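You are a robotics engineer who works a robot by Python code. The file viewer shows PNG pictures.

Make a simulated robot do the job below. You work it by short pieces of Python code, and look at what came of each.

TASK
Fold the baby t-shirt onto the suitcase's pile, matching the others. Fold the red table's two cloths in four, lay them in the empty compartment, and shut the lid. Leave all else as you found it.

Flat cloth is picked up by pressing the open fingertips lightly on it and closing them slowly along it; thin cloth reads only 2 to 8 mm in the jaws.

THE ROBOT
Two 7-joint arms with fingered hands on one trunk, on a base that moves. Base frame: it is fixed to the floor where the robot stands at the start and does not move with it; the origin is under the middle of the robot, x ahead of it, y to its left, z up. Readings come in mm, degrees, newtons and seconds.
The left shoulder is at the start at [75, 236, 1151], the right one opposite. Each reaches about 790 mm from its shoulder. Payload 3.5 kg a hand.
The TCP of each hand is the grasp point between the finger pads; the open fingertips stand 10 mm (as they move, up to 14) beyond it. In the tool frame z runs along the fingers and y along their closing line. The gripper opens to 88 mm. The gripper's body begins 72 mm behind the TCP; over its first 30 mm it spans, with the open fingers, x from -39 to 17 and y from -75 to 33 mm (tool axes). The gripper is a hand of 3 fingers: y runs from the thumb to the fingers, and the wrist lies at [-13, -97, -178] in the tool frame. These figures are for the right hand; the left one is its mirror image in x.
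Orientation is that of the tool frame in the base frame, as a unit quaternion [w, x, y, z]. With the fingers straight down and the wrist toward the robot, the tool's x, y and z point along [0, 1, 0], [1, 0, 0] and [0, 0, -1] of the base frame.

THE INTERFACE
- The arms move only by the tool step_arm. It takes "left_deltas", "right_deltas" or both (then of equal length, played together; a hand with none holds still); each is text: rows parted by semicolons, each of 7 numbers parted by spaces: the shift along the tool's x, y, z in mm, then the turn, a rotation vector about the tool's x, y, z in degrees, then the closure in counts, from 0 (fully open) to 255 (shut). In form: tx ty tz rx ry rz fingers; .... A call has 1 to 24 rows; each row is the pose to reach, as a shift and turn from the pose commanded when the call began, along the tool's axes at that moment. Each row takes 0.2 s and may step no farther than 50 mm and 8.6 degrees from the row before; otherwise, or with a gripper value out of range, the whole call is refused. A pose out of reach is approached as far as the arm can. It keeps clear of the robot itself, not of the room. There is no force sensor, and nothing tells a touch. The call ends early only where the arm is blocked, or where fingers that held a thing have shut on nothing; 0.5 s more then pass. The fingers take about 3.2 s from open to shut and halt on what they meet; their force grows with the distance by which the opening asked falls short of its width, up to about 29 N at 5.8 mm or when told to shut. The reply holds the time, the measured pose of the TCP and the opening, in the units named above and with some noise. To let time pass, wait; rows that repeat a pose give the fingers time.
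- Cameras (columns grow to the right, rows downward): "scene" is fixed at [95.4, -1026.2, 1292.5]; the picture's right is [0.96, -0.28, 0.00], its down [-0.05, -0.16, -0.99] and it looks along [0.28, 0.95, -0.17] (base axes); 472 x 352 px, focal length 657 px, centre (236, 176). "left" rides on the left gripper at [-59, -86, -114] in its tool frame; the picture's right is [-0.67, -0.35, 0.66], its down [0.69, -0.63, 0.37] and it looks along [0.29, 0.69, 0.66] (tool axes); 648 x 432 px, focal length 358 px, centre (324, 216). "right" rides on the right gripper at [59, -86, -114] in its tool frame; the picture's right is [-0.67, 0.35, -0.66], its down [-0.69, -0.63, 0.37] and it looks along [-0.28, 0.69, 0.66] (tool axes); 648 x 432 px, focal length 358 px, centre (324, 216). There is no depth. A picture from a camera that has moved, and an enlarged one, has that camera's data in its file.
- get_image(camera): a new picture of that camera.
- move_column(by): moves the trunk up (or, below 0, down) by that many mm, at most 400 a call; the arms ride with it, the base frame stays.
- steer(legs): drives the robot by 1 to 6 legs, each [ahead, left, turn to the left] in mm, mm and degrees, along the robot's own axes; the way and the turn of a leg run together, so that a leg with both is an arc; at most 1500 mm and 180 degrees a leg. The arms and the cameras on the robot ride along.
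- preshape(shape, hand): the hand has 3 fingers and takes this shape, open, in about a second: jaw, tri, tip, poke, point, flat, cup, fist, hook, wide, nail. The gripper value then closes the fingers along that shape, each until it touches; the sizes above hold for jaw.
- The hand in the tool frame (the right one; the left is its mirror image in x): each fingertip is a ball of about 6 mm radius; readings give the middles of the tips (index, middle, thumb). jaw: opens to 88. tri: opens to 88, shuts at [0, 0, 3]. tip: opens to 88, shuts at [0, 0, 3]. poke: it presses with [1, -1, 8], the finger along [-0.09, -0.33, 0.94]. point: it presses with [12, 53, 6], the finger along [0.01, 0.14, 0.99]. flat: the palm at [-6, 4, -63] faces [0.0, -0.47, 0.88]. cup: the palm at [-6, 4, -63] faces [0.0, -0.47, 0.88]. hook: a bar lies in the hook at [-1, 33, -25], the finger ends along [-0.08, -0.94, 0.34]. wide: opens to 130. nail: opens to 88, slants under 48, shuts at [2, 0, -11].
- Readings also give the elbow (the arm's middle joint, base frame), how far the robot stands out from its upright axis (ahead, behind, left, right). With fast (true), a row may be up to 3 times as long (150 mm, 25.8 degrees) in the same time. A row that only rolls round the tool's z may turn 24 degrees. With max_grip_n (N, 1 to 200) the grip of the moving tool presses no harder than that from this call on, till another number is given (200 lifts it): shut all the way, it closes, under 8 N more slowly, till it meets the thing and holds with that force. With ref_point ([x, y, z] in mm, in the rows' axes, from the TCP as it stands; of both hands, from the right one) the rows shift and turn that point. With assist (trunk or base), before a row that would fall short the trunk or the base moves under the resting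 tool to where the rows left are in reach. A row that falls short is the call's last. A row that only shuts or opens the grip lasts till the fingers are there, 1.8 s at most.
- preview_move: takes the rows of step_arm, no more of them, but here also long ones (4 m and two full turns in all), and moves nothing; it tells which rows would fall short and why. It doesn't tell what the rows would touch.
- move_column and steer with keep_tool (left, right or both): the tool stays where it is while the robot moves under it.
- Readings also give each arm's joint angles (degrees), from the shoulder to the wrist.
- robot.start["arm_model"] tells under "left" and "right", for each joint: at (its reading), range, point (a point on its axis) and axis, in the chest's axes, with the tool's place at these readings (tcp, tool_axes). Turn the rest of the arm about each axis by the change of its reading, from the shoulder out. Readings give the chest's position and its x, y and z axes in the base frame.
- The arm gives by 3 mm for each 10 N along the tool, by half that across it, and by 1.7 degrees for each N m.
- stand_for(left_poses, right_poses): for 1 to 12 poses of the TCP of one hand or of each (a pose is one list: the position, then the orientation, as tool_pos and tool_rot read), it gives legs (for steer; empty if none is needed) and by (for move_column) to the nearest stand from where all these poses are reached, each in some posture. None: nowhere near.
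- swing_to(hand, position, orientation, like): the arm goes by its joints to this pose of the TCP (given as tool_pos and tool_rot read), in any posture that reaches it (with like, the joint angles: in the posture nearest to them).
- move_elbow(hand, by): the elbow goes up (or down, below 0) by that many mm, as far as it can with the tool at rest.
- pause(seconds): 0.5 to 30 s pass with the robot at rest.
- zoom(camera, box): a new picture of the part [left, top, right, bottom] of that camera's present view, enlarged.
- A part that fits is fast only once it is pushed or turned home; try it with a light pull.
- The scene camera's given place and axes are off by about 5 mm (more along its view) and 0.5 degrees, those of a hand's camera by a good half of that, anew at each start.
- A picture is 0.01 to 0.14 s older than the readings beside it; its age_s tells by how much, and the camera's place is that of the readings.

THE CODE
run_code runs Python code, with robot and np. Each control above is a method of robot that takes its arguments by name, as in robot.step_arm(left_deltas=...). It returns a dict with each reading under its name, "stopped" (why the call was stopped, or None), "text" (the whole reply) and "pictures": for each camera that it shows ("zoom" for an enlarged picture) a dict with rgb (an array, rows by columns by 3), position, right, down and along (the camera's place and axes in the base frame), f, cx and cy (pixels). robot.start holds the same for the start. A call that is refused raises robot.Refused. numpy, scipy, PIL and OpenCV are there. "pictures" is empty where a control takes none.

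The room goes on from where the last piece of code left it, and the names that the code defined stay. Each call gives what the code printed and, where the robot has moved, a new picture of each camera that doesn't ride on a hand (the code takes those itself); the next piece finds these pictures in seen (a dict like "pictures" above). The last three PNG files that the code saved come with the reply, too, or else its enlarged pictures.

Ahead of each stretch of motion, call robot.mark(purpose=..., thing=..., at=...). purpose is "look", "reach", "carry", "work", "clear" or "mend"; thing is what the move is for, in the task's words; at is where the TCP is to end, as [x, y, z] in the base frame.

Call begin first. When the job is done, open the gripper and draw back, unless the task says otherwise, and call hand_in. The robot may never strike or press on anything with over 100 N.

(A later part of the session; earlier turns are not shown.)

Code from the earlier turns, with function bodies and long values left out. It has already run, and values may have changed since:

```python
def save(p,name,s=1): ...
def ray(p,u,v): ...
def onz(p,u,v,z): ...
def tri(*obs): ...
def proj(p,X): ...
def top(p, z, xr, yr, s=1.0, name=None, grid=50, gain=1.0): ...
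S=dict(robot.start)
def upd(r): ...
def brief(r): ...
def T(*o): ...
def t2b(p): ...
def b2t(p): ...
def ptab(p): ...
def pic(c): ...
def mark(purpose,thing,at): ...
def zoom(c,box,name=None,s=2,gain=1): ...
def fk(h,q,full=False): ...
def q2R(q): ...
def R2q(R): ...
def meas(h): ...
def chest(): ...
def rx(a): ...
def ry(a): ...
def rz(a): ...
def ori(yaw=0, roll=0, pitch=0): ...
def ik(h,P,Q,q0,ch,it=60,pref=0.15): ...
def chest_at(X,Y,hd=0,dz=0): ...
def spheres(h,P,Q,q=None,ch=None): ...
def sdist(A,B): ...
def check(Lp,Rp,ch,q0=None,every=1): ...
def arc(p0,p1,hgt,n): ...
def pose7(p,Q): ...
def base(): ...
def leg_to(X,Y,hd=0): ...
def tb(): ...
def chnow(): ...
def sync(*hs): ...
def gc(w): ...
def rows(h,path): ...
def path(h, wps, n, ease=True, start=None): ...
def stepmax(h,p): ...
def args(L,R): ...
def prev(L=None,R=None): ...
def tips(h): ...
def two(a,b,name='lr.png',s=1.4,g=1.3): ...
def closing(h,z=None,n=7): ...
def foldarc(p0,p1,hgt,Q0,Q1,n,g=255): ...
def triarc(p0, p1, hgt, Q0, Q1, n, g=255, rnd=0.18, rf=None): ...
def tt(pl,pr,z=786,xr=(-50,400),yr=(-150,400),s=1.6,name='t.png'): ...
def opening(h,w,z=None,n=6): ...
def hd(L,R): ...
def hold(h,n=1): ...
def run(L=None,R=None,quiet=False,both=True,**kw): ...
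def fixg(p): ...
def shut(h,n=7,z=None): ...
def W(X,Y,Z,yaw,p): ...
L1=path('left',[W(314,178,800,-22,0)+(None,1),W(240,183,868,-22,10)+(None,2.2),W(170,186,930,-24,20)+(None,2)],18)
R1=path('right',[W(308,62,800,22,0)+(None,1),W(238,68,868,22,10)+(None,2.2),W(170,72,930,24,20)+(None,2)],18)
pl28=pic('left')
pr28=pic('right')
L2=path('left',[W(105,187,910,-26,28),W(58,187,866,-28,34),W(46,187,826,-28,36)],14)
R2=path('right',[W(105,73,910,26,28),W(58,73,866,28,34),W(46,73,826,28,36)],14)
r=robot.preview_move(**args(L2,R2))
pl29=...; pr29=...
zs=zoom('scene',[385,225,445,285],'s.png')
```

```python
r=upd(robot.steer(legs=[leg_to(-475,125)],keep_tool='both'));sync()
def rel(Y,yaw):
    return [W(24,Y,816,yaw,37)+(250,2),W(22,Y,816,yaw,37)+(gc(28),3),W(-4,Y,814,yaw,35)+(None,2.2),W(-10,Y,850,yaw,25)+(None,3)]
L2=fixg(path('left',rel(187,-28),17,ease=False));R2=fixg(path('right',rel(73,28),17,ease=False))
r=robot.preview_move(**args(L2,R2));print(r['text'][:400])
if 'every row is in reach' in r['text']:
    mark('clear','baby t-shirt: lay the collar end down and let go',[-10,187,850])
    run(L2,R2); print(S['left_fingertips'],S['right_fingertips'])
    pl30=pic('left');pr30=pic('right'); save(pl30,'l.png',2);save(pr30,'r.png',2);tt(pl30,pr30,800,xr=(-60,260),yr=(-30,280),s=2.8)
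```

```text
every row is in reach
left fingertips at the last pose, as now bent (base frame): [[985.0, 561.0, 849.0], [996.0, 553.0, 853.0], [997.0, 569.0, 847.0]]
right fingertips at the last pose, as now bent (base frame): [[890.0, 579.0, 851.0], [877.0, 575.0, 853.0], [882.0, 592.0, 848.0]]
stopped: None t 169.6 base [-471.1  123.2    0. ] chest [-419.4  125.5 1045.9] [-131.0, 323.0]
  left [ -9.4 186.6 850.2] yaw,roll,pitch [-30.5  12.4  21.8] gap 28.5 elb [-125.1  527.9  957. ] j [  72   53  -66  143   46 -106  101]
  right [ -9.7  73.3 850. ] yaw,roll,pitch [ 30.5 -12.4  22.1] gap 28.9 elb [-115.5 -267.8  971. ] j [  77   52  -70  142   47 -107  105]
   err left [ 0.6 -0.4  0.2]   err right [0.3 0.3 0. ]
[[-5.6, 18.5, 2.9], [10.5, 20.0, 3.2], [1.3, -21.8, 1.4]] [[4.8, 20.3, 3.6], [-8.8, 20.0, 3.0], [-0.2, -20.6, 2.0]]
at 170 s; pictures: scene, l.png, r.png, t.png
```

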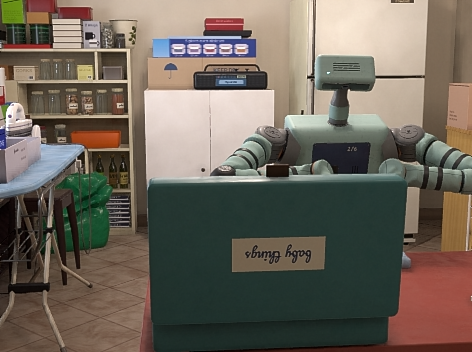

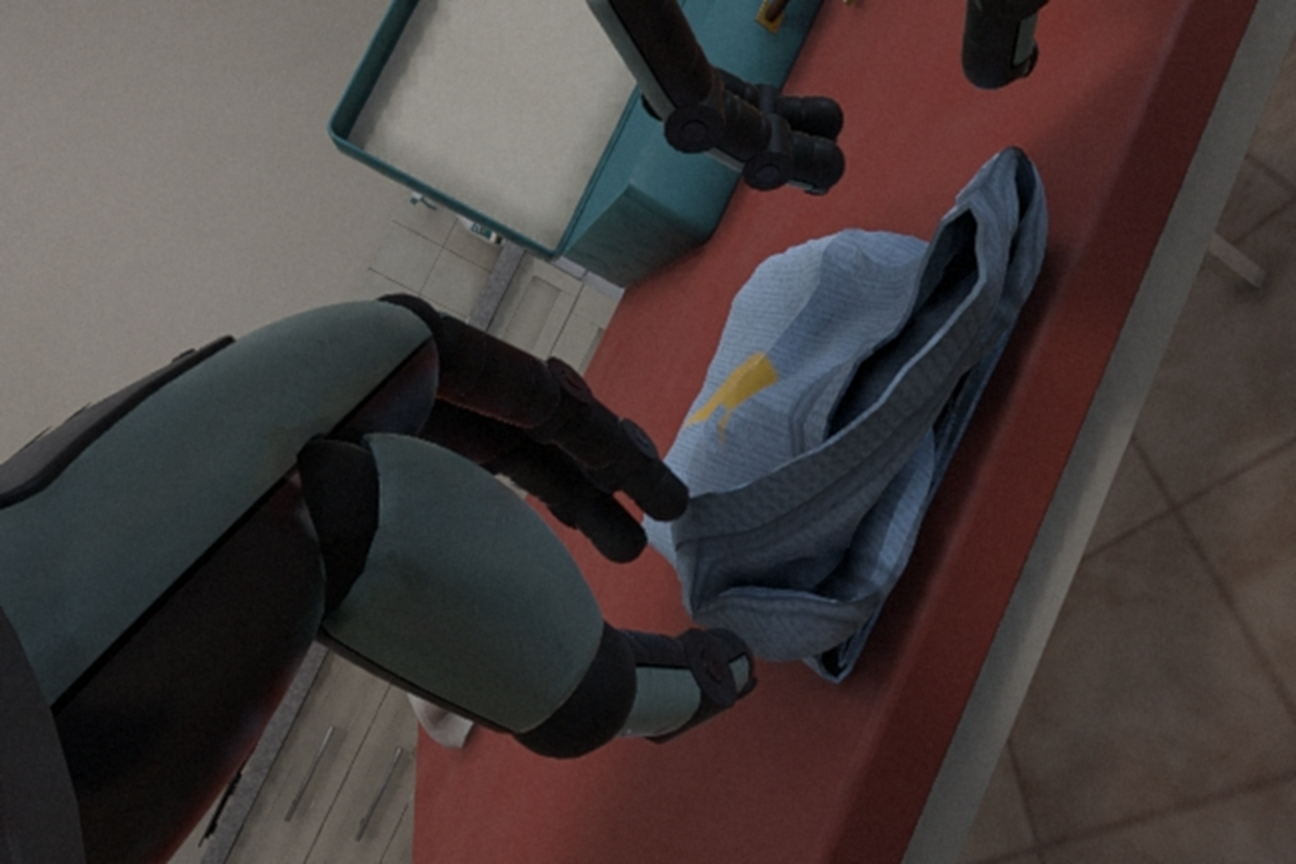

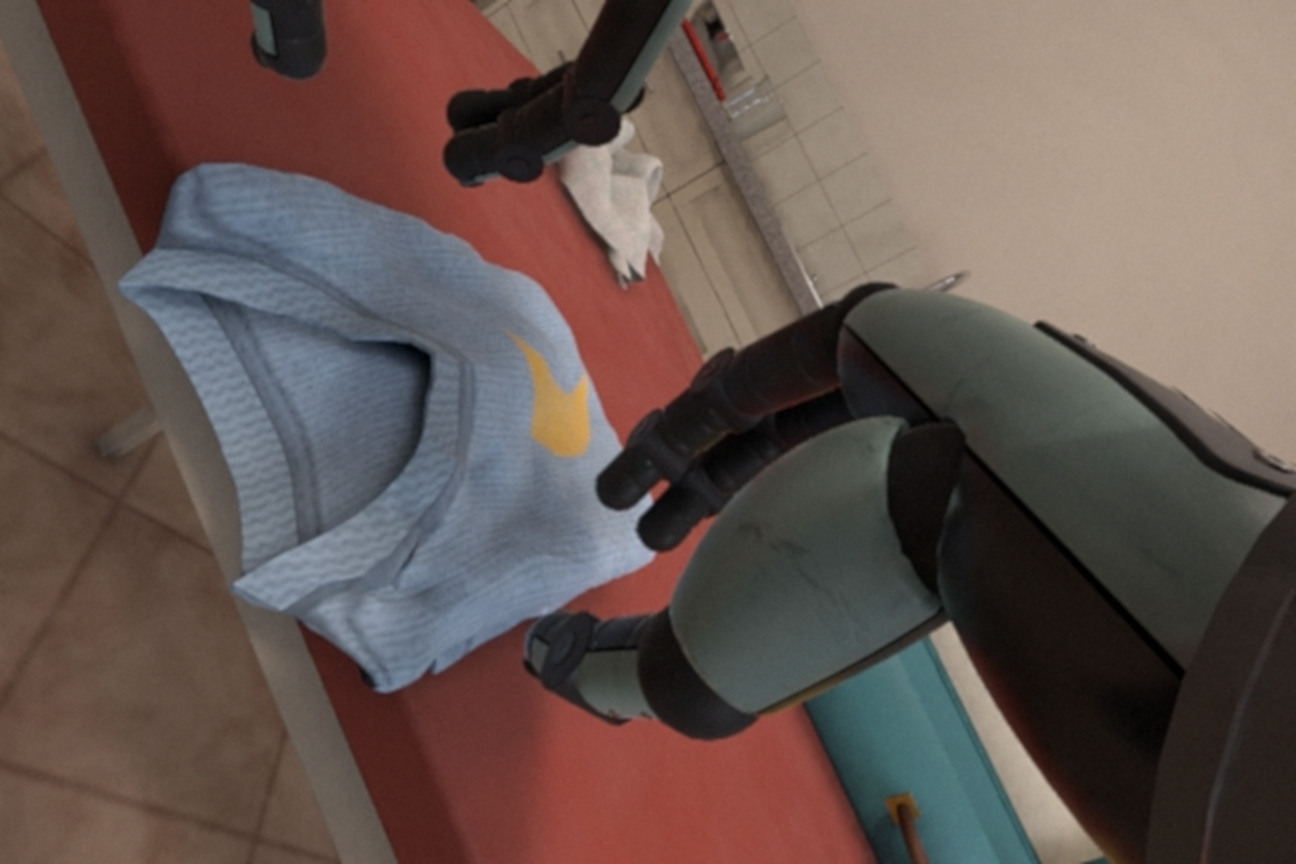

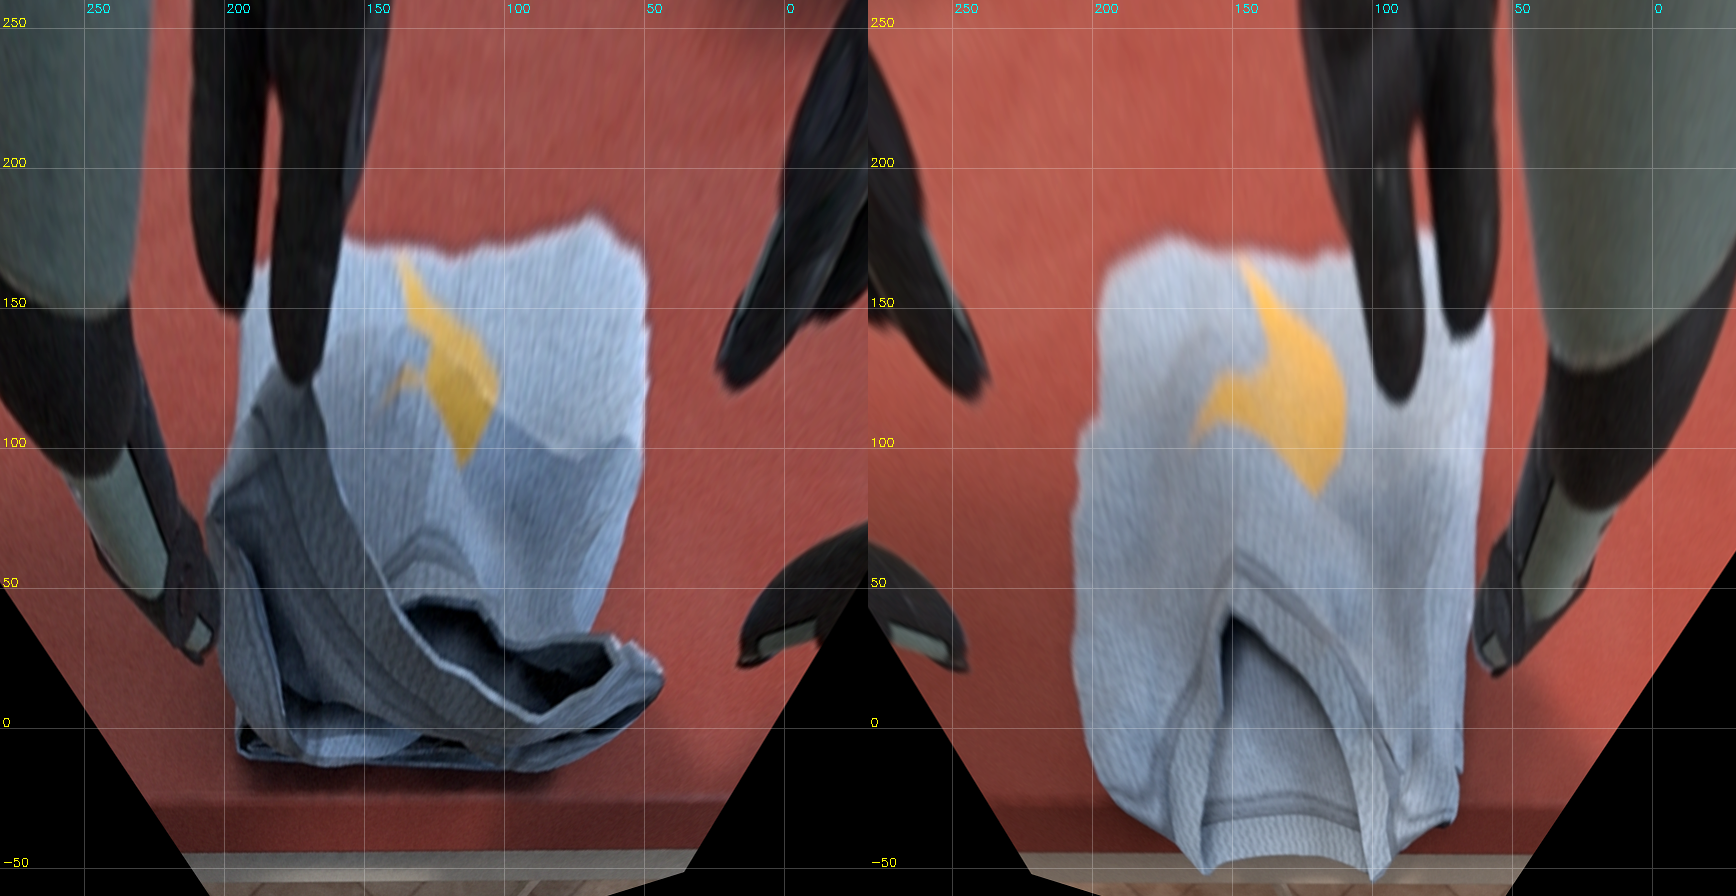

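```python
pl30=pic('left');pr30=pic('right'); save(pl30,'l.png',2);save(pr30,'r.png',2);tt(pl30,pr30,800,xr=(-60,260),yr=(-30,280),s=2.8)
```

```text
at 171 s; pictures: l.png, r.png, t.png
```

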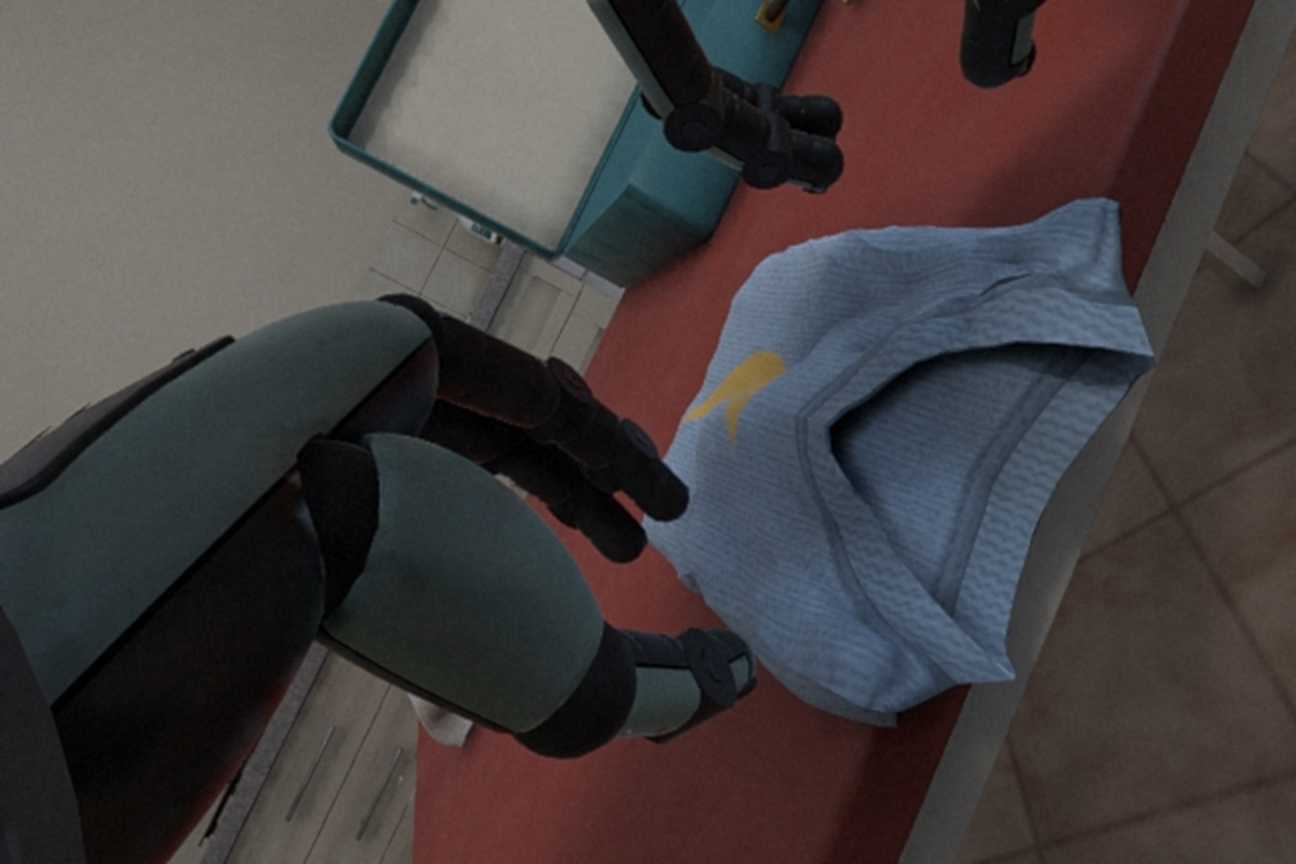

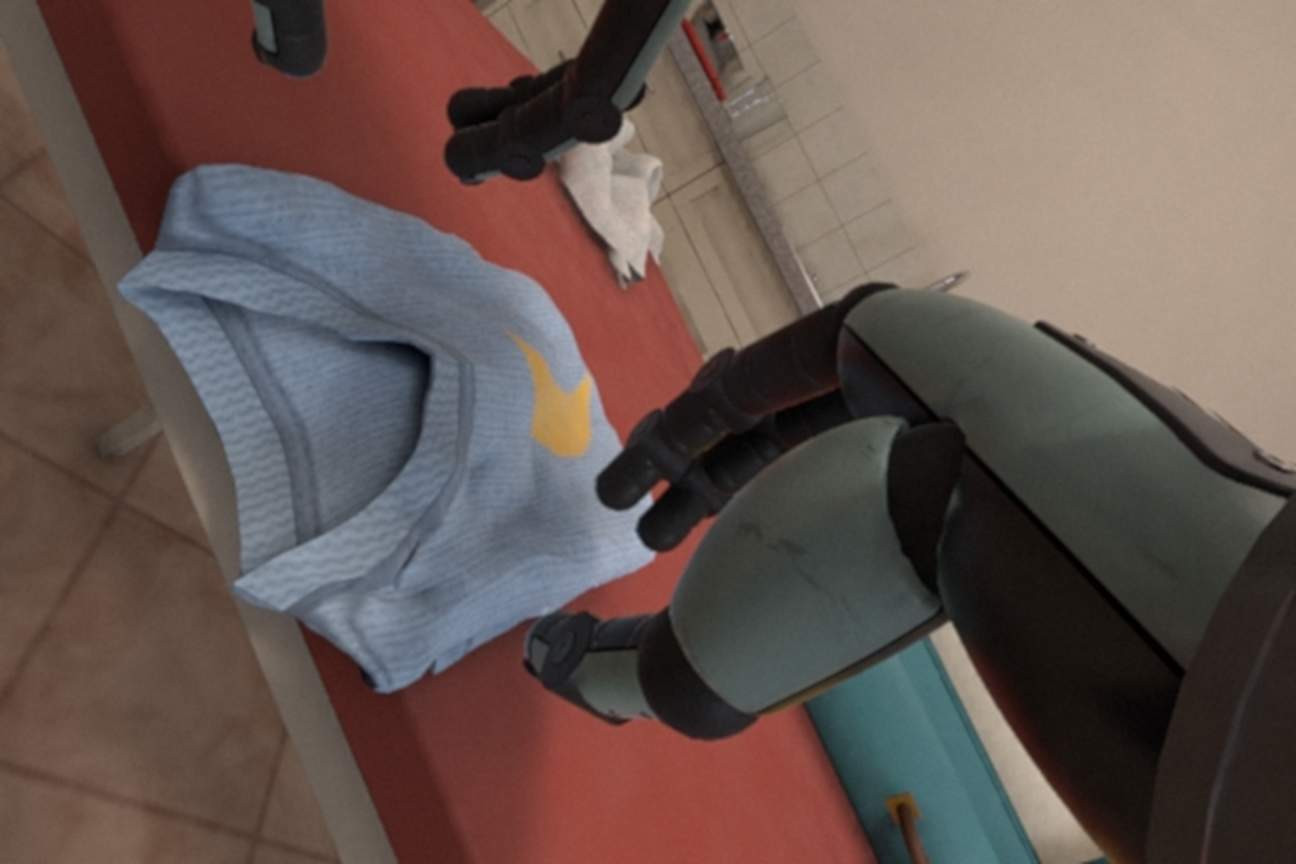

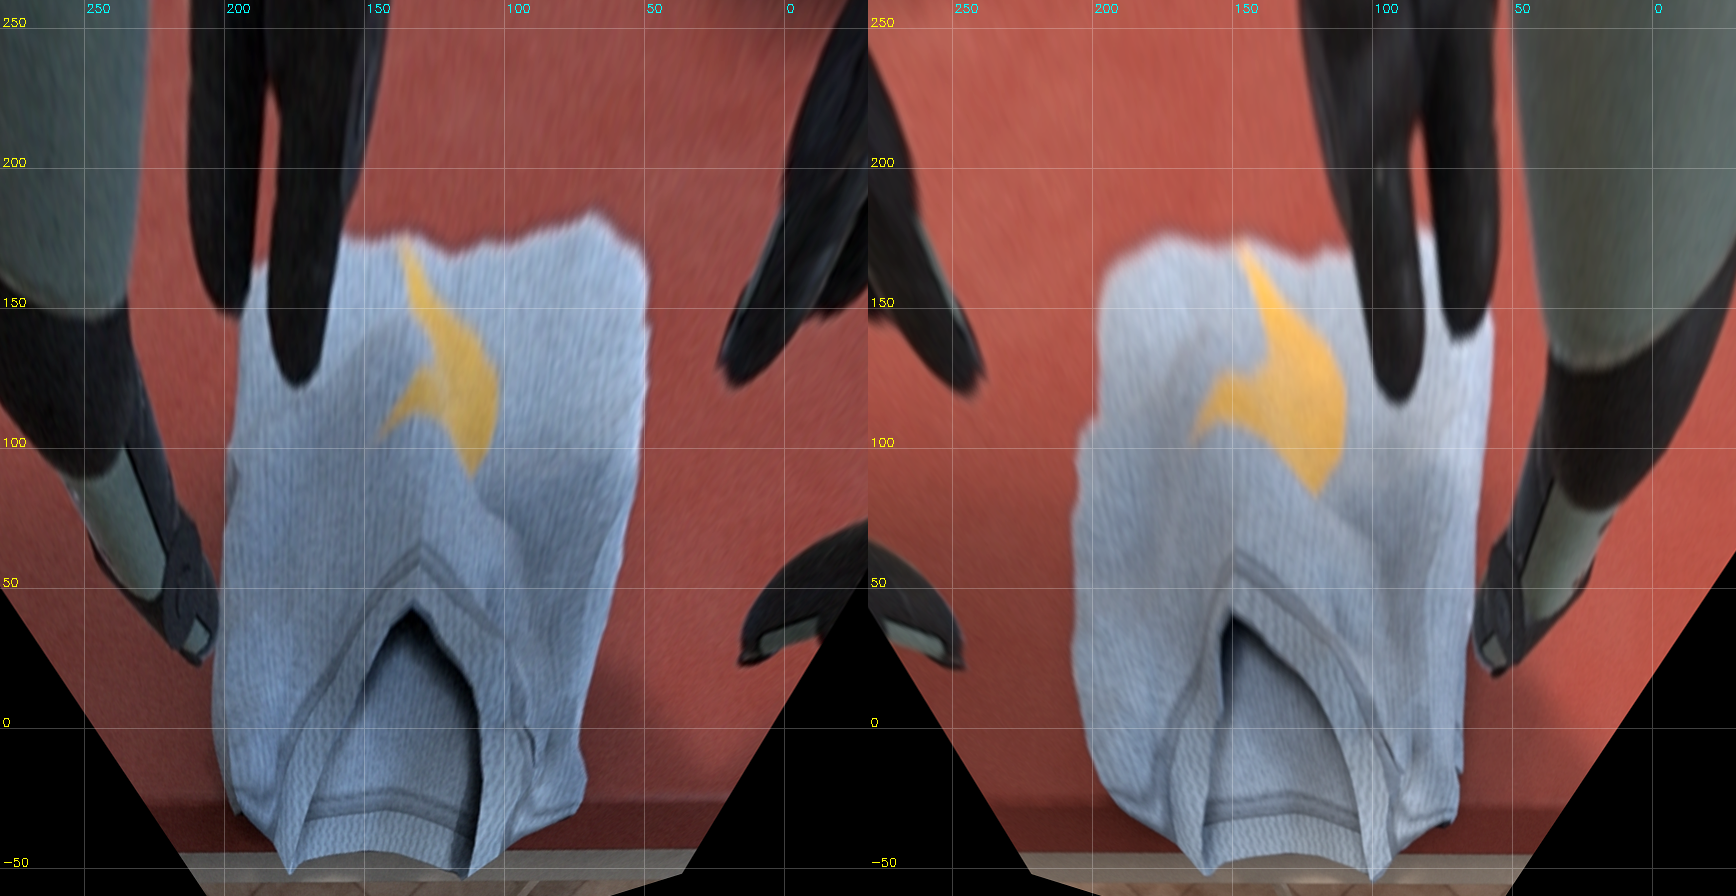

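```python
print('collarL',end=' ');T((pl30,1014,679),(pr30,118,288))
print('collarR',end=' ');T((pl30,1154,360),(pr30,234,588))
print('neck',end=' ');T((pl30,830,428),(pr30,431,352))
print('shoulderR',end=' ');T((pl30,1116,199),(pr30,377,691))
print('print',end=' ');T((pl30,735,442),(pr30,510,333))
Rp=[(np.array([68+82*min(1,f*2),131,801]),ori(-45+180*f),0) for f in np.linspace(0,1,7)]
Lp=[(np.array([70,400,930.]),ori(-70),0)]*7
check(Lp,Rp,chnow());
```

```text
collarL [-28.9 177.5 774.2] [0.1, 0.1]
collarR [-35.9 102.9 779.8] [0.4, 0.4]
neck [  8.9 140.3 818.8] [0.2, 0.2]
shoulderR [-27.   70.9 796.1] [1.4, 1.4]
print [ 56.  148.8 820.9] [0.2, 0.2]
0 l e0 q[ 73  83 -43  96 141 -84 -16] mg23 el[-205  621 1058] | r e0 q[ 125   19 -112   87  114  -96  167] mg5 el[ -73  -42 1135] | d104
1 l e0 q[ 69  80 -36  96 139 -88 -12] mg25 el[-201  620 1041] | r e0 q[111  31 -97  94  87 -93 139] mg33 el[ -57 -118 1084] | d134
2 l e0 q[ 66  77 -31  96 137 -92 -10] mg27 el[-198  618 1027] | r e0 q[100  38 -85  94  73 -74  95] mg50 el[ -61 -171 1041] | d179
3 l e0 q[ 64  75 -27  96 136 -95  -8] mg28 el[-196  615 1017] | r e0 q[ 94  39 -77  82  87 -56  39] mg62 el[ -66 -184 1018] | d227
4 l e0 q[ 63  74 -24  96 136 -97  -6] mg28 el[-194  613 1010] | r e0 q[ 87  33 -61  68 111 -68 -11] mg53 el[ -68 -167  980] | d215
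5 l e0 q[ 62  73 -23  96 136 -98  -6] mg28 el[-193  612 1005] | r e0 q[  88   19  -42   42  122 -101  -41] mg40 el[-65 -96 969] | d209
6 l e0 q[ 62  72 -22  96 135 -99  -5] mg29 el[-192  611 1003] | r e27 q[  96    8  -30   19  122 -125  -63] mg17 el[ -68  -34 1001] | d212
at 171 s; pictures: none, as the robot has not moved
```

```python
c0,C0=chnow();b0=np.array(base())
def ch_at(X,Y): return c0+np.array([X-b0[0],Y-b0[1],0]),C0
for X,Y in((-400,150),(-370,190)):
    print(X,Y)
    Rp=[(np.array([76+84*min(1,f*2),131,801]),ori(-35+180*f),0) for f in np.linspace(0,1,5)]
    check(None,Rp,ch_at(X,Y))
    check([(np.array([85,187,800]),ori(-22)),(np.array([85,187,1000]),ori(-22))],[(np.array([85,75,800]),ori(22)),(np.array([85,75,1000]),ori(22))],ch_at(X,Y))
```

```text
-400 150
0 r e3 q[ 131   25 -116  110  106  -88  172] mg0 el[ -11  -36 1173] | 
1 r e0 q[108  44 -96 114  72 -80 120] mg30 el[   3 -164 1087] | 
2 r e0 q[101  50 -90  99  89 -43  34] mg45 el[  -8 -201 1064] | 
3 r e0 q[ 86  40 -64  77 129 -77 -32] mg35 el[  -4 -174  987] | 
4 r e0 q[  89   20  -52   46  147 -128  -55] mg17 el[  7 -73 975] | 
0 l e0 q[ 79  47 -66 123  70 -97  99] mg21 el[-26 521 965] | r e0 q[ 77  56 -66 127  69 -90  95] mg17 el[ -47 -256  981] | d18
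1 l e0 q[ 109   56  -61  120  107 -102  100] mg24 el[ -23  517 1125] | r e0 q[108  64 -61 123 108 -98  94] mg21 el[ -48 -252 1127] | d18
-370 190
0 r e23 q[ 139   26 -124  121  101  -79  172] mg0 el[   2    4 1209] | 
1 r e0 q[ 110   52 -101  125   69  -79  125] mg19 el[  18 -156 1105] | 
2 r e0 q[105  59 -98 109  84 -37  38] mg35 el[   1 -195 1091] | 
3 r e0 q[ 87  51 -71  89 132 -70 -34] mg32 el[   9 -183 1010] | 
4 r e0 q[  86   34  -60   66  151 -118  -55] mg13 el[  32 -105  978] | 
0 l e0 q[  82   39  -69  124   72 -104  110] mg20 el[ 19 521 961] | r e0 q[ 72  64 -63 136  68 -88  95] mg8 el[ -50 -256  986] | d18
1 l e0 q[ 115   49  -64  121  108 -105  109] mg23 el[  18  519 1141] | r e0 q[105  74 -57 132 111 -96  92] mg12 el[ -53 -251 1128] | d18
at 171 s; pictures: none, as the robot has not moved
```

```python
mark('reach','baby t-shirt: middle of the folded packet',[76,131,802])
r=upd(robot.steer(legs=[leg_to(-402,135)]));sync()
Lp=path('left',[([75,300,895],ori(-50),gc(30),3),([90,410,930],ori(-75),None,3)],18)
Rp=path('right',[([68,100,872],ori(15,0,5),gc(55),3.5),([76,131,850],ori(-20),0,4),([76,131,803],None,None,2.5)],20)
print(stepmax('left',Lp),stepmax('right',Rp),hd(Lp,Rp)); prev(Lp,Rp)
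run(Lp,Rp);print(tips('right'))
pl31=pic('left');pr31=pic('right'); save(pl31,'l.png',2);save(pr31,'r.png',2)
```

```text
(np.float64(16.58933622396286), np.float64(4.806771834859407)) (np.float64(9.124814045745666), np.float64(5.7893457410931815)) 50
every row is in reach
left fingertips at the last pose, as now bent (base frame): [[1175.0, 428.0, 927.0], [1175.0, 413.0, 927.0], [1216.0, 425.0, 928.0]]
right fingertips at the last pose, as now bent (base frame): [[918.0, 471.0, 800.0], [906.0, 479.0, 800.0], [934.0, 509.0, 801.0]]
stopped: None t 177.0 base [-404.6  140.6   -0.1] chest [-349.4  138.2 1046. ] [-131.0, 323.0]
  left [ 90.2 410.8 929.5] yaw,roll,pitch [-74.8   0.1   0.3] gap 29.6 elb [-177.8  648.1 1093. ] j [ 74  93 -50 108 146 -76 -24]
  right [ 76.  131.9 803. ] yaw,roll,pitch [-20.   -0.1  -0.1] gap 81.3 elb [   7.9 -130.9 1022. ] j [  97   32  -81  113   96 -129  167]
   err left [ 0.2  0.8 -0.5]   err right [0.  0.9 0. ]
[[123.  120.1 800. ]
 [120.6 106.5 799.9]
 [ 28.9 149.  801.8]]
at 178 s; pictures: scene, l.png, r.png
```

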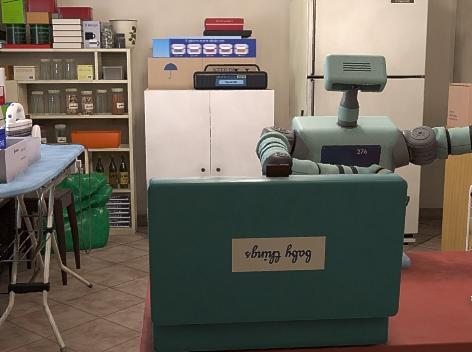

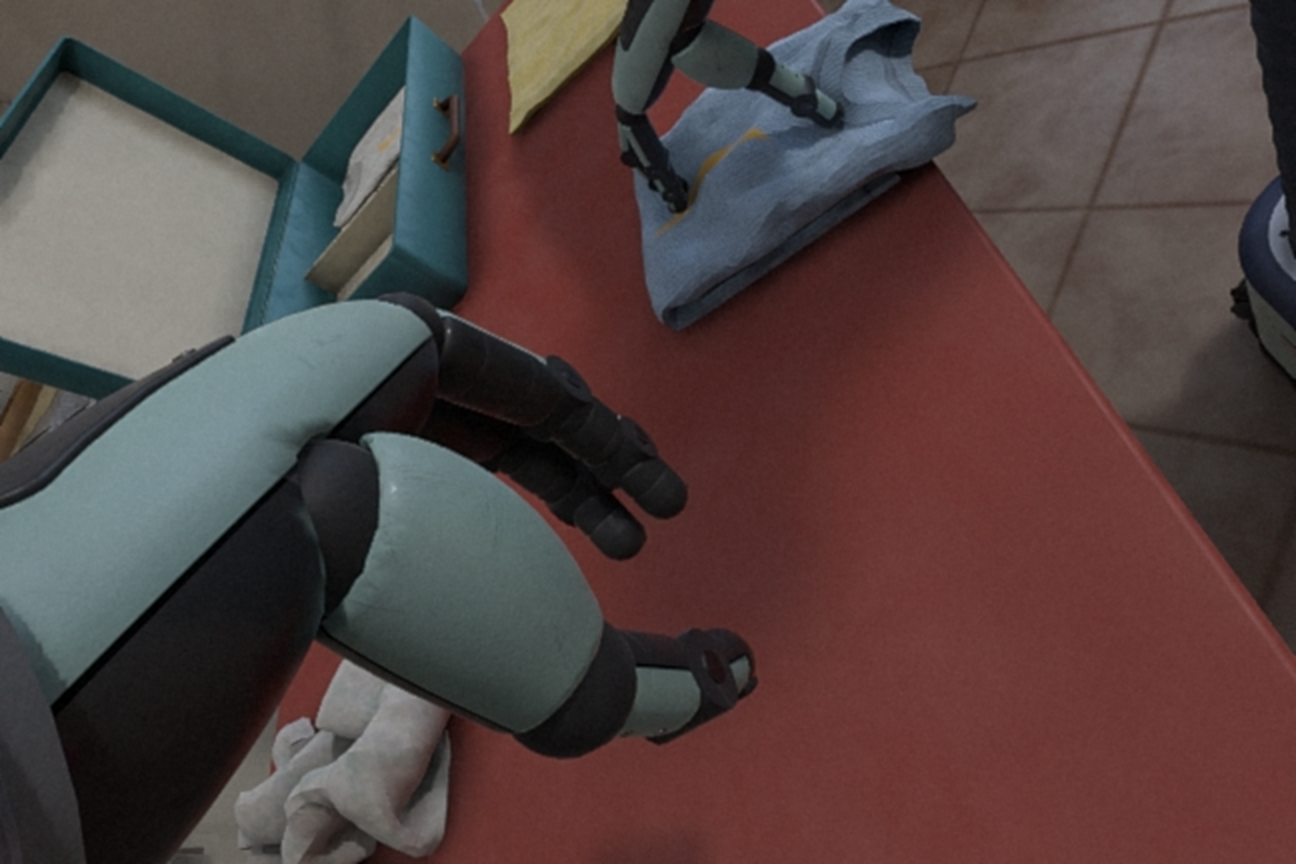

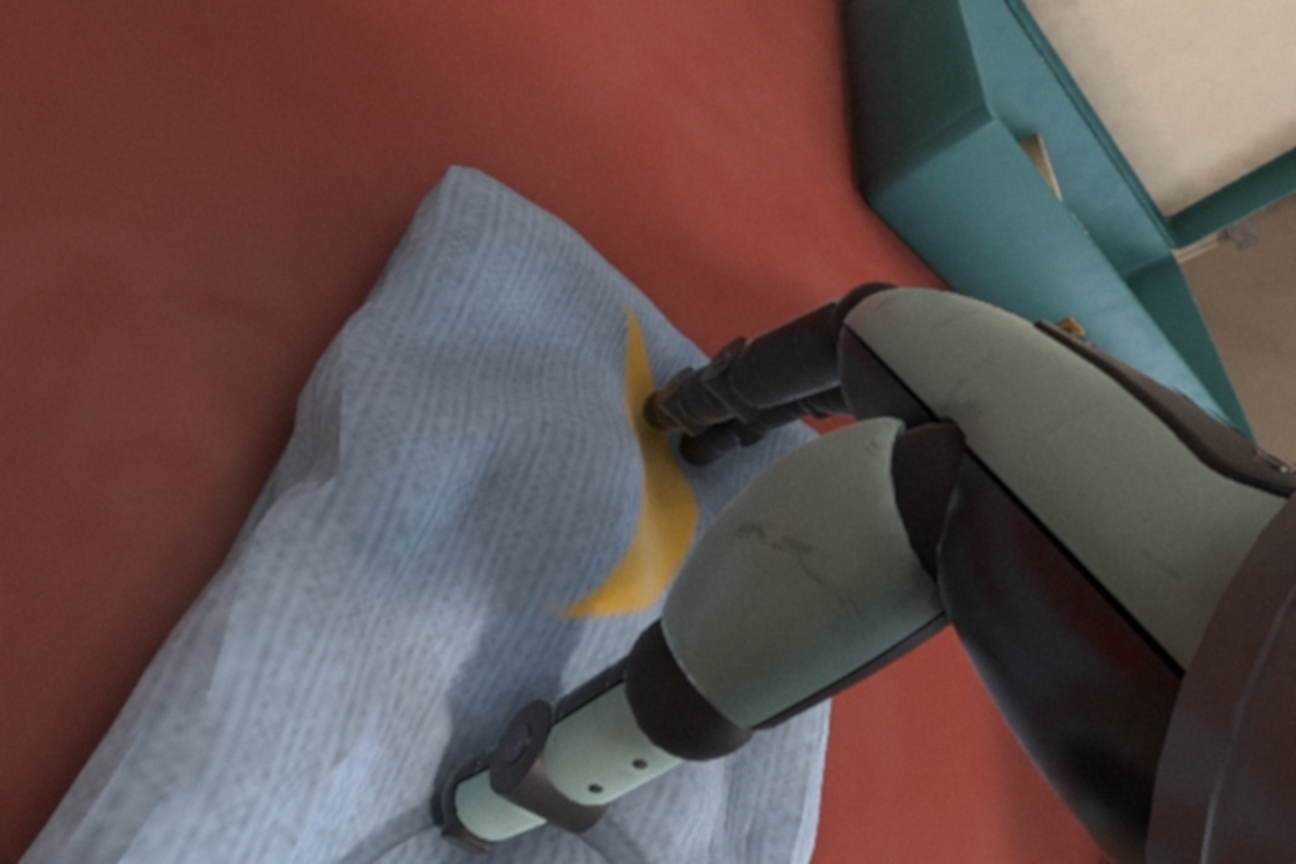

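```python
def spinpose(a):
    f=min(1,a/70.); f=f*(2-f)
    return (np.array([76+84*f,131,801.]),ori(-20+a),0)
A=np.r_[2,6,12,np.arange(19,176,7.1),178,180]
SP=[spinpose(a) for a in A]; print(len(SP),stepmax('right',SP))
prev(hold('left'),SP[::2]+[SP[-1]])
mark('work','baby t-shirt: turn the packet half round',[160,131,801])
run(None,SP[:14]);print(tips('right'))
pl32=pic('left');pr32=pic('right'); save(pl32,'l.png',2);save(pr32,'r.png',2)
```

```text
28 (np.float64(13.079999999999984), np.float64(7.1000000000000245))
every row is in reach
left fingertips at the last pose, as now bent (base frame): [[1174.0, 428.0, 927.0], [1174.0, 413.0, 927.0], [1216.0, 425.0, 928.0]]
right fingertips at the last pose, as now bent (base frame): [[928.0, 452.0, 798.0], [941.0, 447.0, 798.0], [882.0, 366.0, 800.0]]
stopped: None t 182.6 base [-404.6  140.6   -0.1] chest [-349.5  137.8 1046. ] [-131.0, 323.0]
  left [ 90.  410.6 929.6] yaw,roll,pitch [-74.8   0.1   0.3] gap 29.6 elb [-177.8  648.1 1093. ] j [ 74  93 -50 108 146 -76 -24]
  right [160.1 130.8 800.9] yaw,roll,pitch [69.9  0.1  0.1] gap 79.0 elb [ -18.9 -208.3  977. ] j [ 82  42 -62  91  99 -65  10]
   err left [-0.   0.6 -0.4]   err right [ 0.1 -0.2 -0.1]
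[[172.  177.7 798.1]
 [186.9 175.4 798.5]
 [144.8  88.7 798.5]]
at 183 s; pictures: scene, l.png, r.png
```

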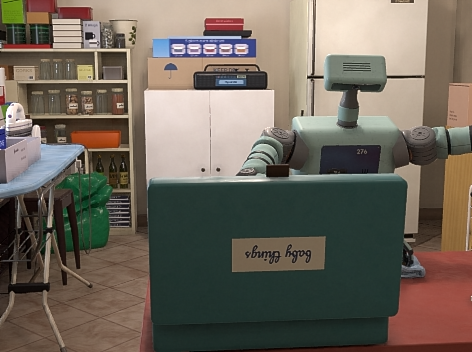

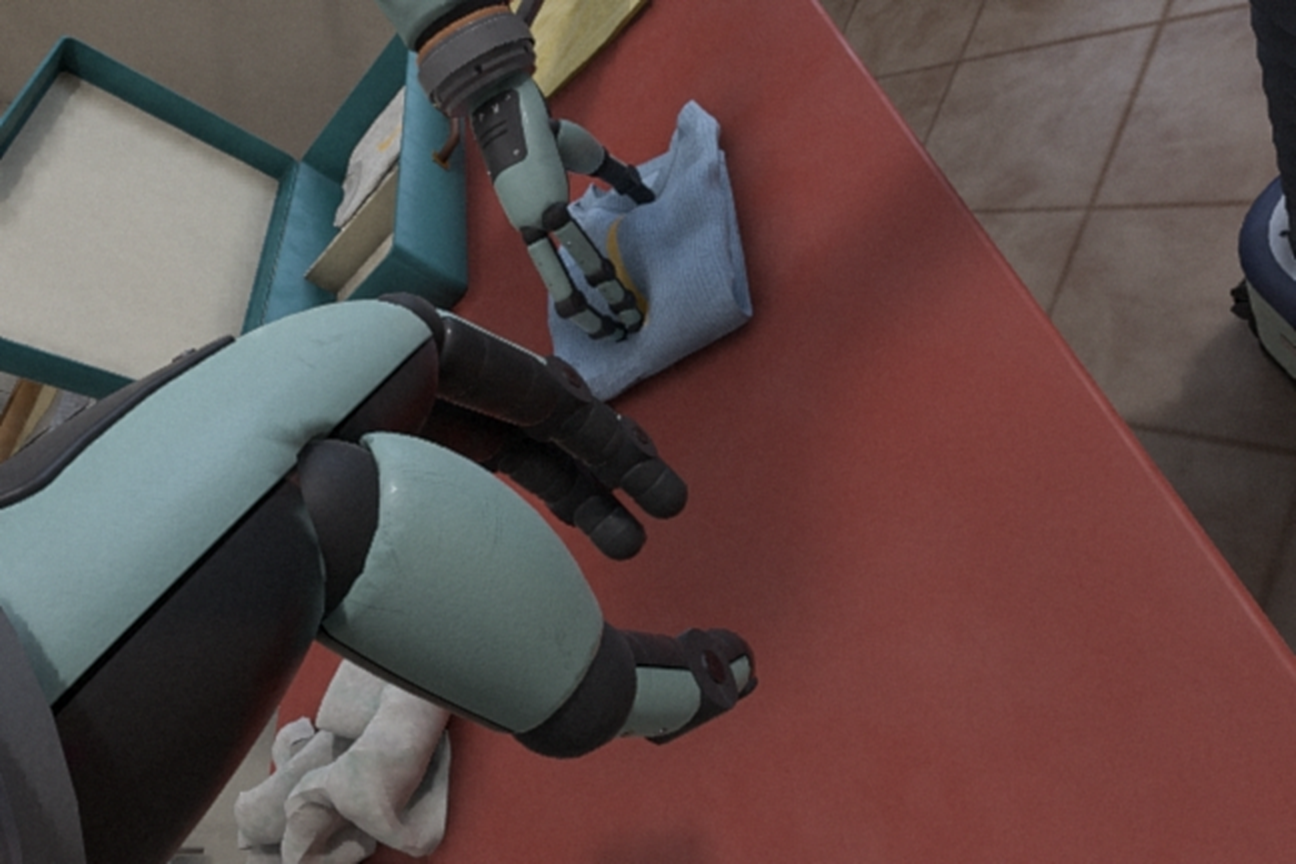

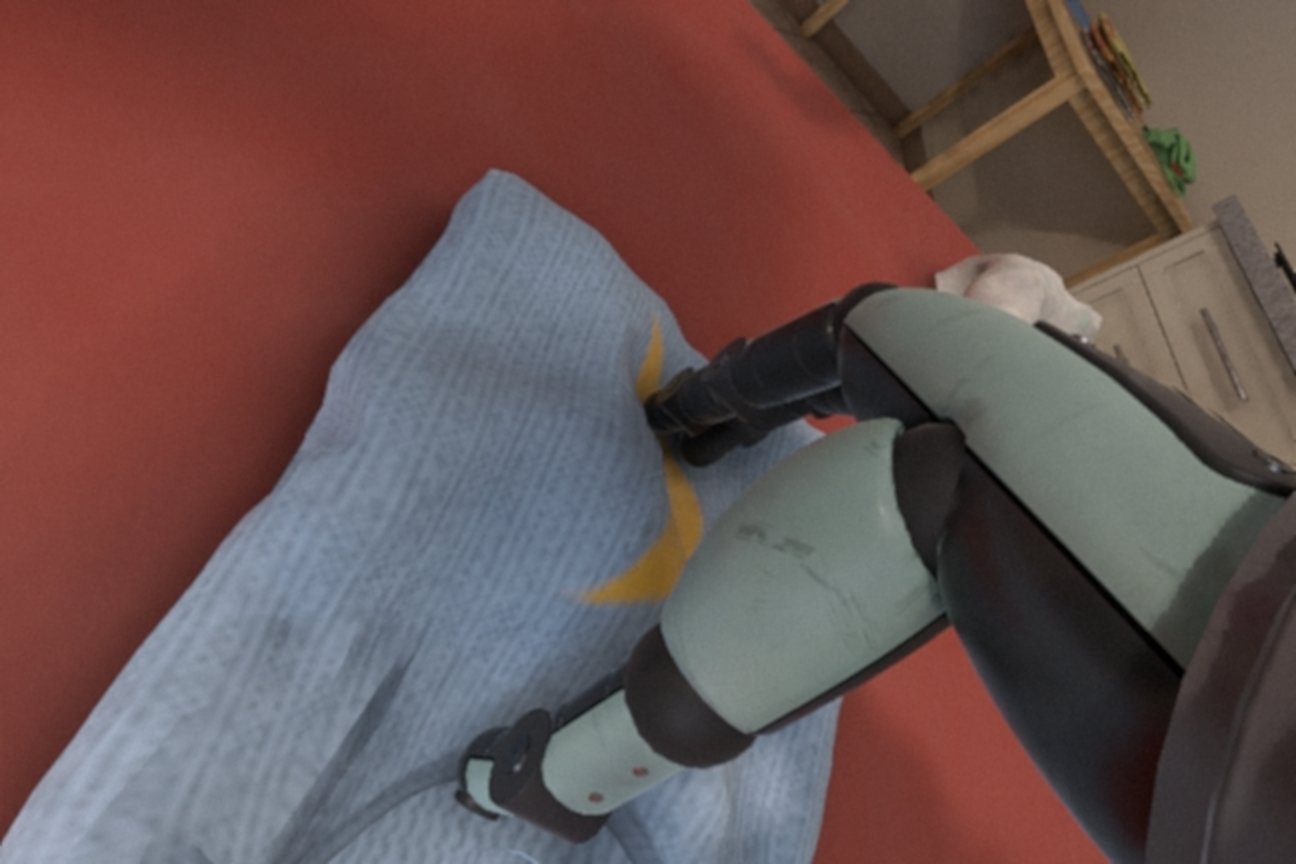

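```python
print(len(SP)); print(SP[13]); print(SP[-1])
print(meas('right'), meas('left'))
```

```text
28
(array([160., 131., 801.]), array([[-0.9,  0.3,  0. ],
       [ 0.3,  0.9,  0. ],
       [ 0. ,  0. , -1. ]]), 0)
(array([160., 131., 801.]), array([[-0.3, -0.9,  0. ],
       [-0.9,  0.3,  0. ],
       [ 0. ,  0. , -1. ]]), 0)
(array([160.1, 130.8, 800.9]), array([[-0.9,  0.3, -0. ],
       [ 0.3,  0.9,  0. ],
       [ 0. ,  0. , -1. ]])) (array([ 90. , 410.6, 929.6]), array([[ 1. ,  0.3,  0. ],
       [ 0.3, -1. , -0. ],
       [ 0. ,  0. , -1. ]]))
at 183 s; pictures: none, as the robot has not moved
```

```python
mark('work','baby t-shirt',[160,131,801])
run(None,SP[14:])
pl=pic('left');pr=pic('right')
save(pl,'l.png',2);save(pr,'r.png',2)
tt(pl,pr,z=795,xr=(-20,350),yr=(-30,300),s=2)
```

```text
stopped: None t 187.1 base [-404.6  140.6   -0.1] chest [-349.2  138.5 1045.9] [-131.0, 323.0]
  left [ 90.  410.7 929.6] yaw,roll,pitch [-74.8   0.1   0.3] gap 29.6 elb [-177.8  648.1 1093. ] j [ 74  93 -50 108 146 -76 -24]
  right [162.4 132.2 800.3] yaw,roll,pitch [159.9  -0.1  -0.1] gap 78.3 elb [  -1.9  -21.8 1005. ] j [  98   10  -57   24  154 -140  -69]
   err left [-0.   0.7 -0.4]   err right [ 2.4  1.2 -0.7]
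at 188 s; pictures: scene, l.png, r.png, t.png
```

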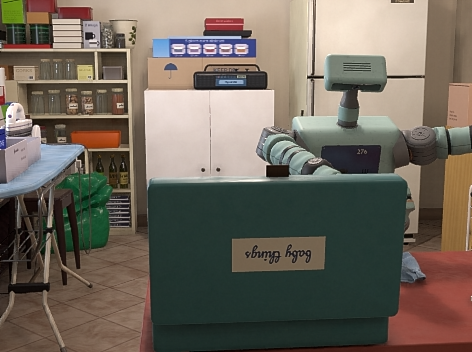

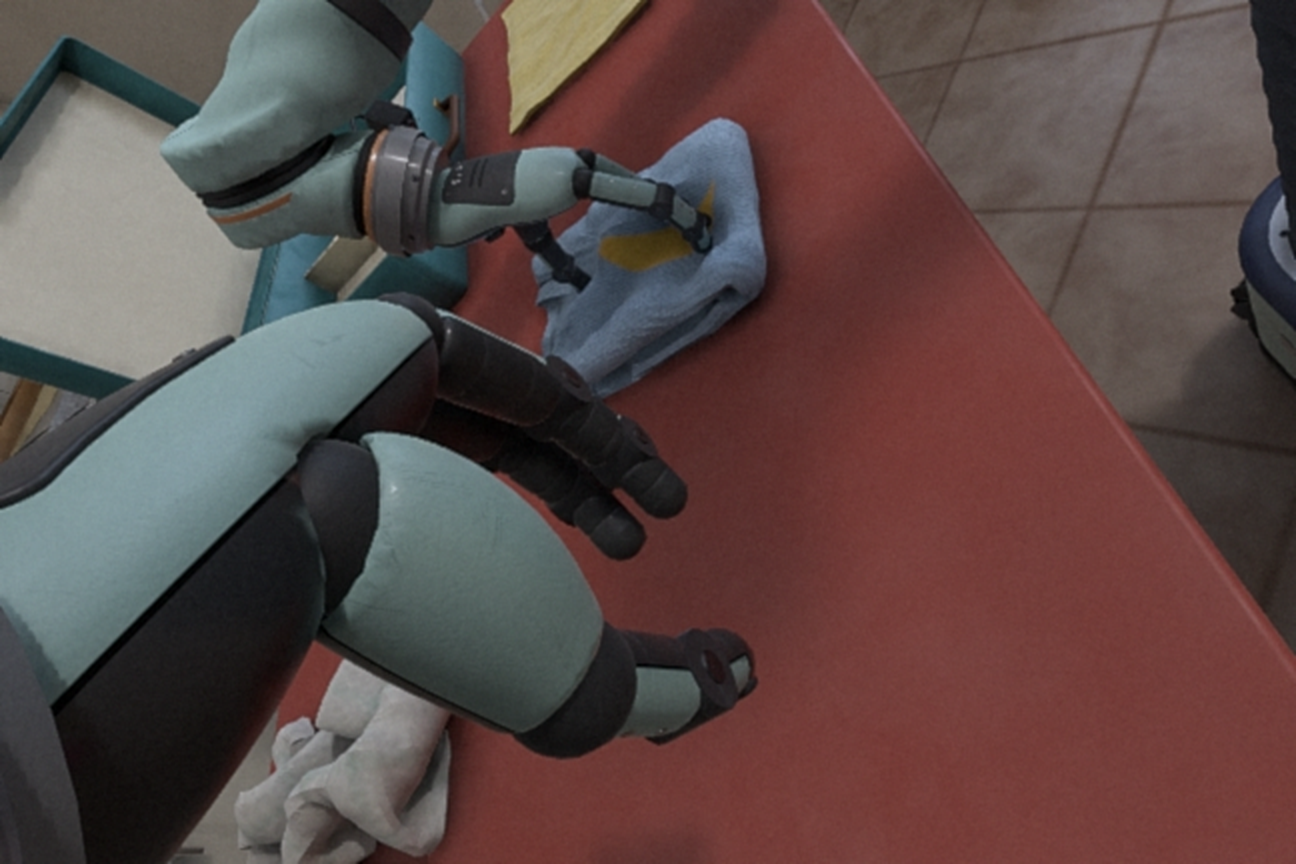

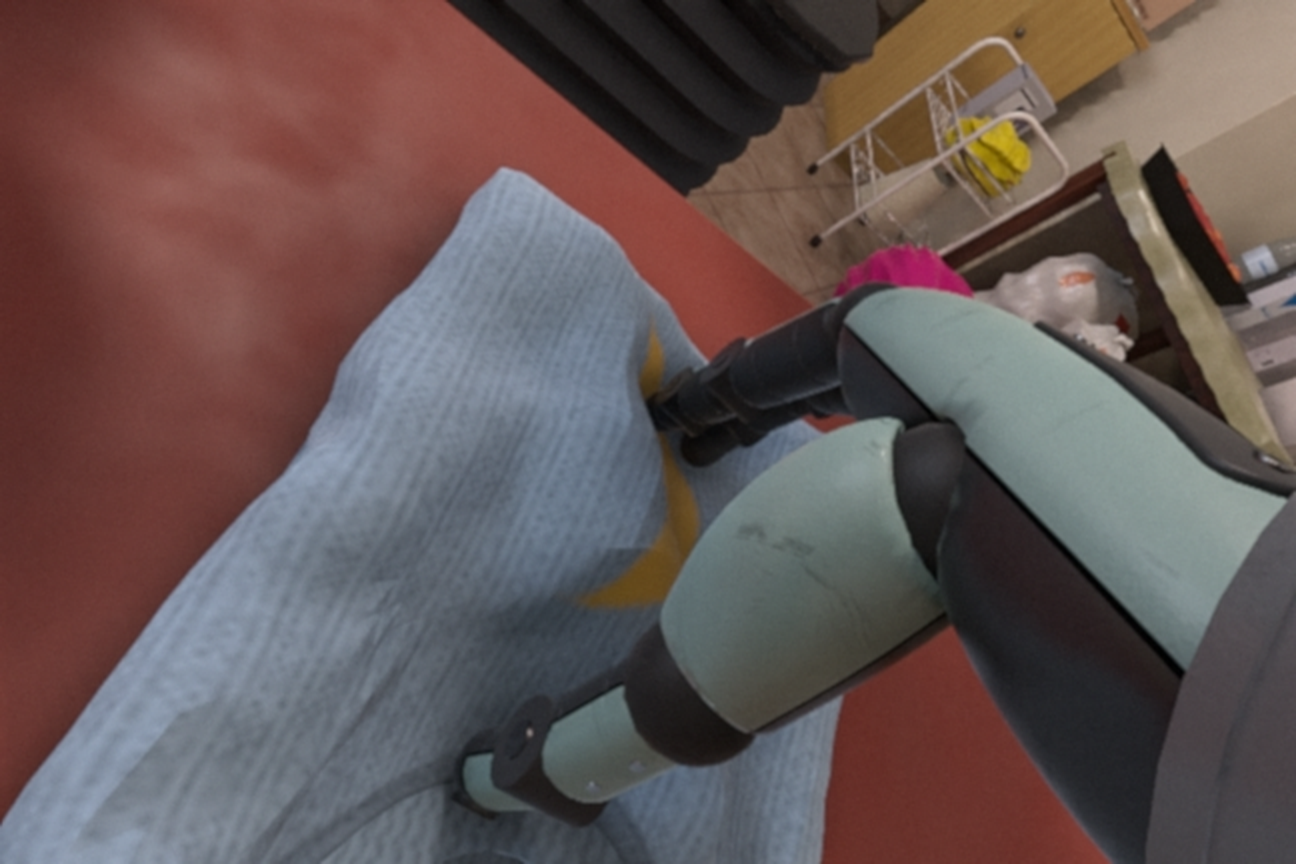

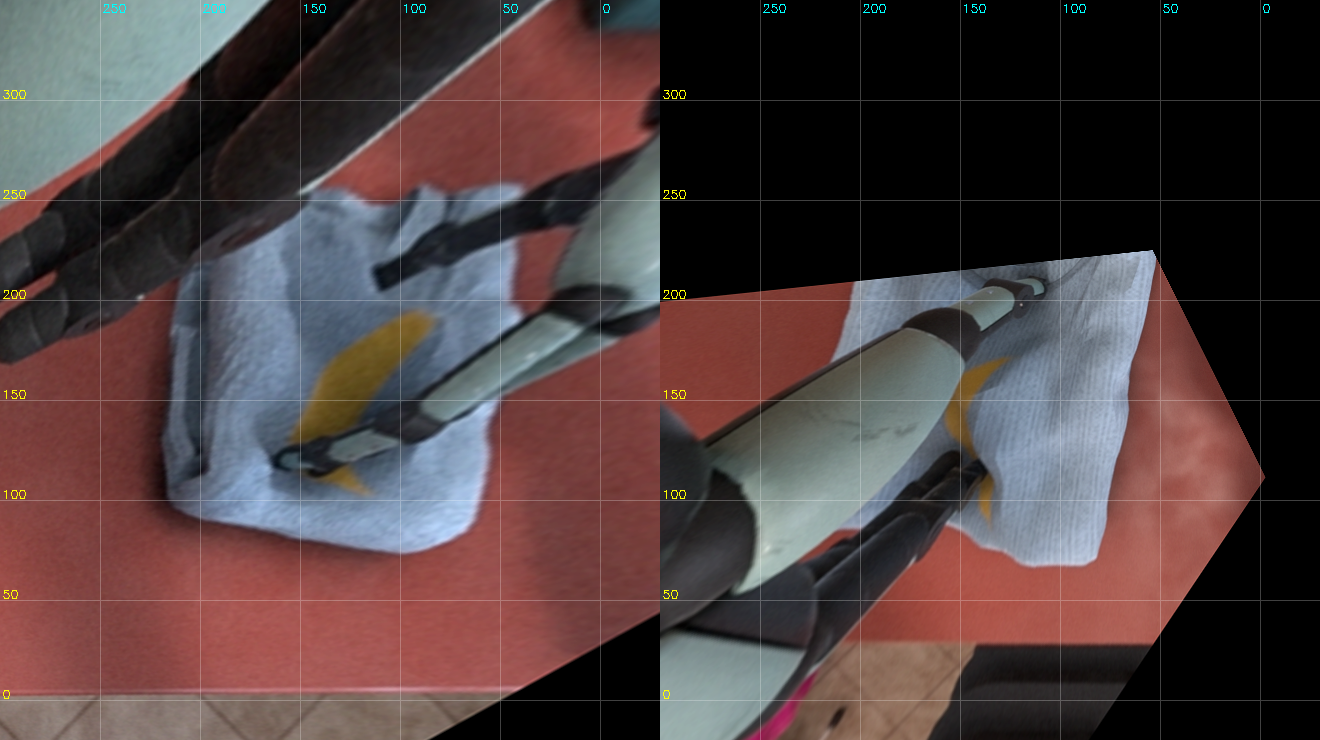

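```python
mark('reach','baby t-shirt',[85,50,880])
R=path('right',[([160,131,850],ori(158),0,2),([125,90,885],ori(90),gc(60),8),([85,50,880],ori(22),gc(44),8)],23)
print(stepmax('right',R) if 0 else '')
prev(hold('left',23),R)
run(None,R)
pl=pic('left');pr=pic('right')
save(pl,'l.png',2);save(pr,'r.png',2)
tt(pl,pr,z=795,xr=(-20,350),yr=(-30,300),s=2)
```

```text
every row is in reach
left fingertips at the last pose, as now bent (base frame): [[1174.0, 428.0, 927.0], [1174.0, 413.0, 927.0], [1216.0, 425.0, 928.0]]
right fingertips at the last pose, as now bent (base frame): [[856.0, 452.0, 877.0], [842.0, 447.0, 877.0], [835.0, 542.0, 878.0]]
Traceback (most recent call last):
  File "code68", line 5, in <module>
    run(None,R)
    ~~~^^^^^^^^
  File "code38", line 8, in run
    return _run(L,R,quiet,**kw)
  File "code16", line 40, in run
    r=upd(robot.step_arm(**args(L,R),**kw))
          ~~~~~~~~~~~~~~^^^^^^^^^^^^^^^^^^
Refused: row 11 steps farther than a row can; nothing moved
at 189 s; pictures: scene
```

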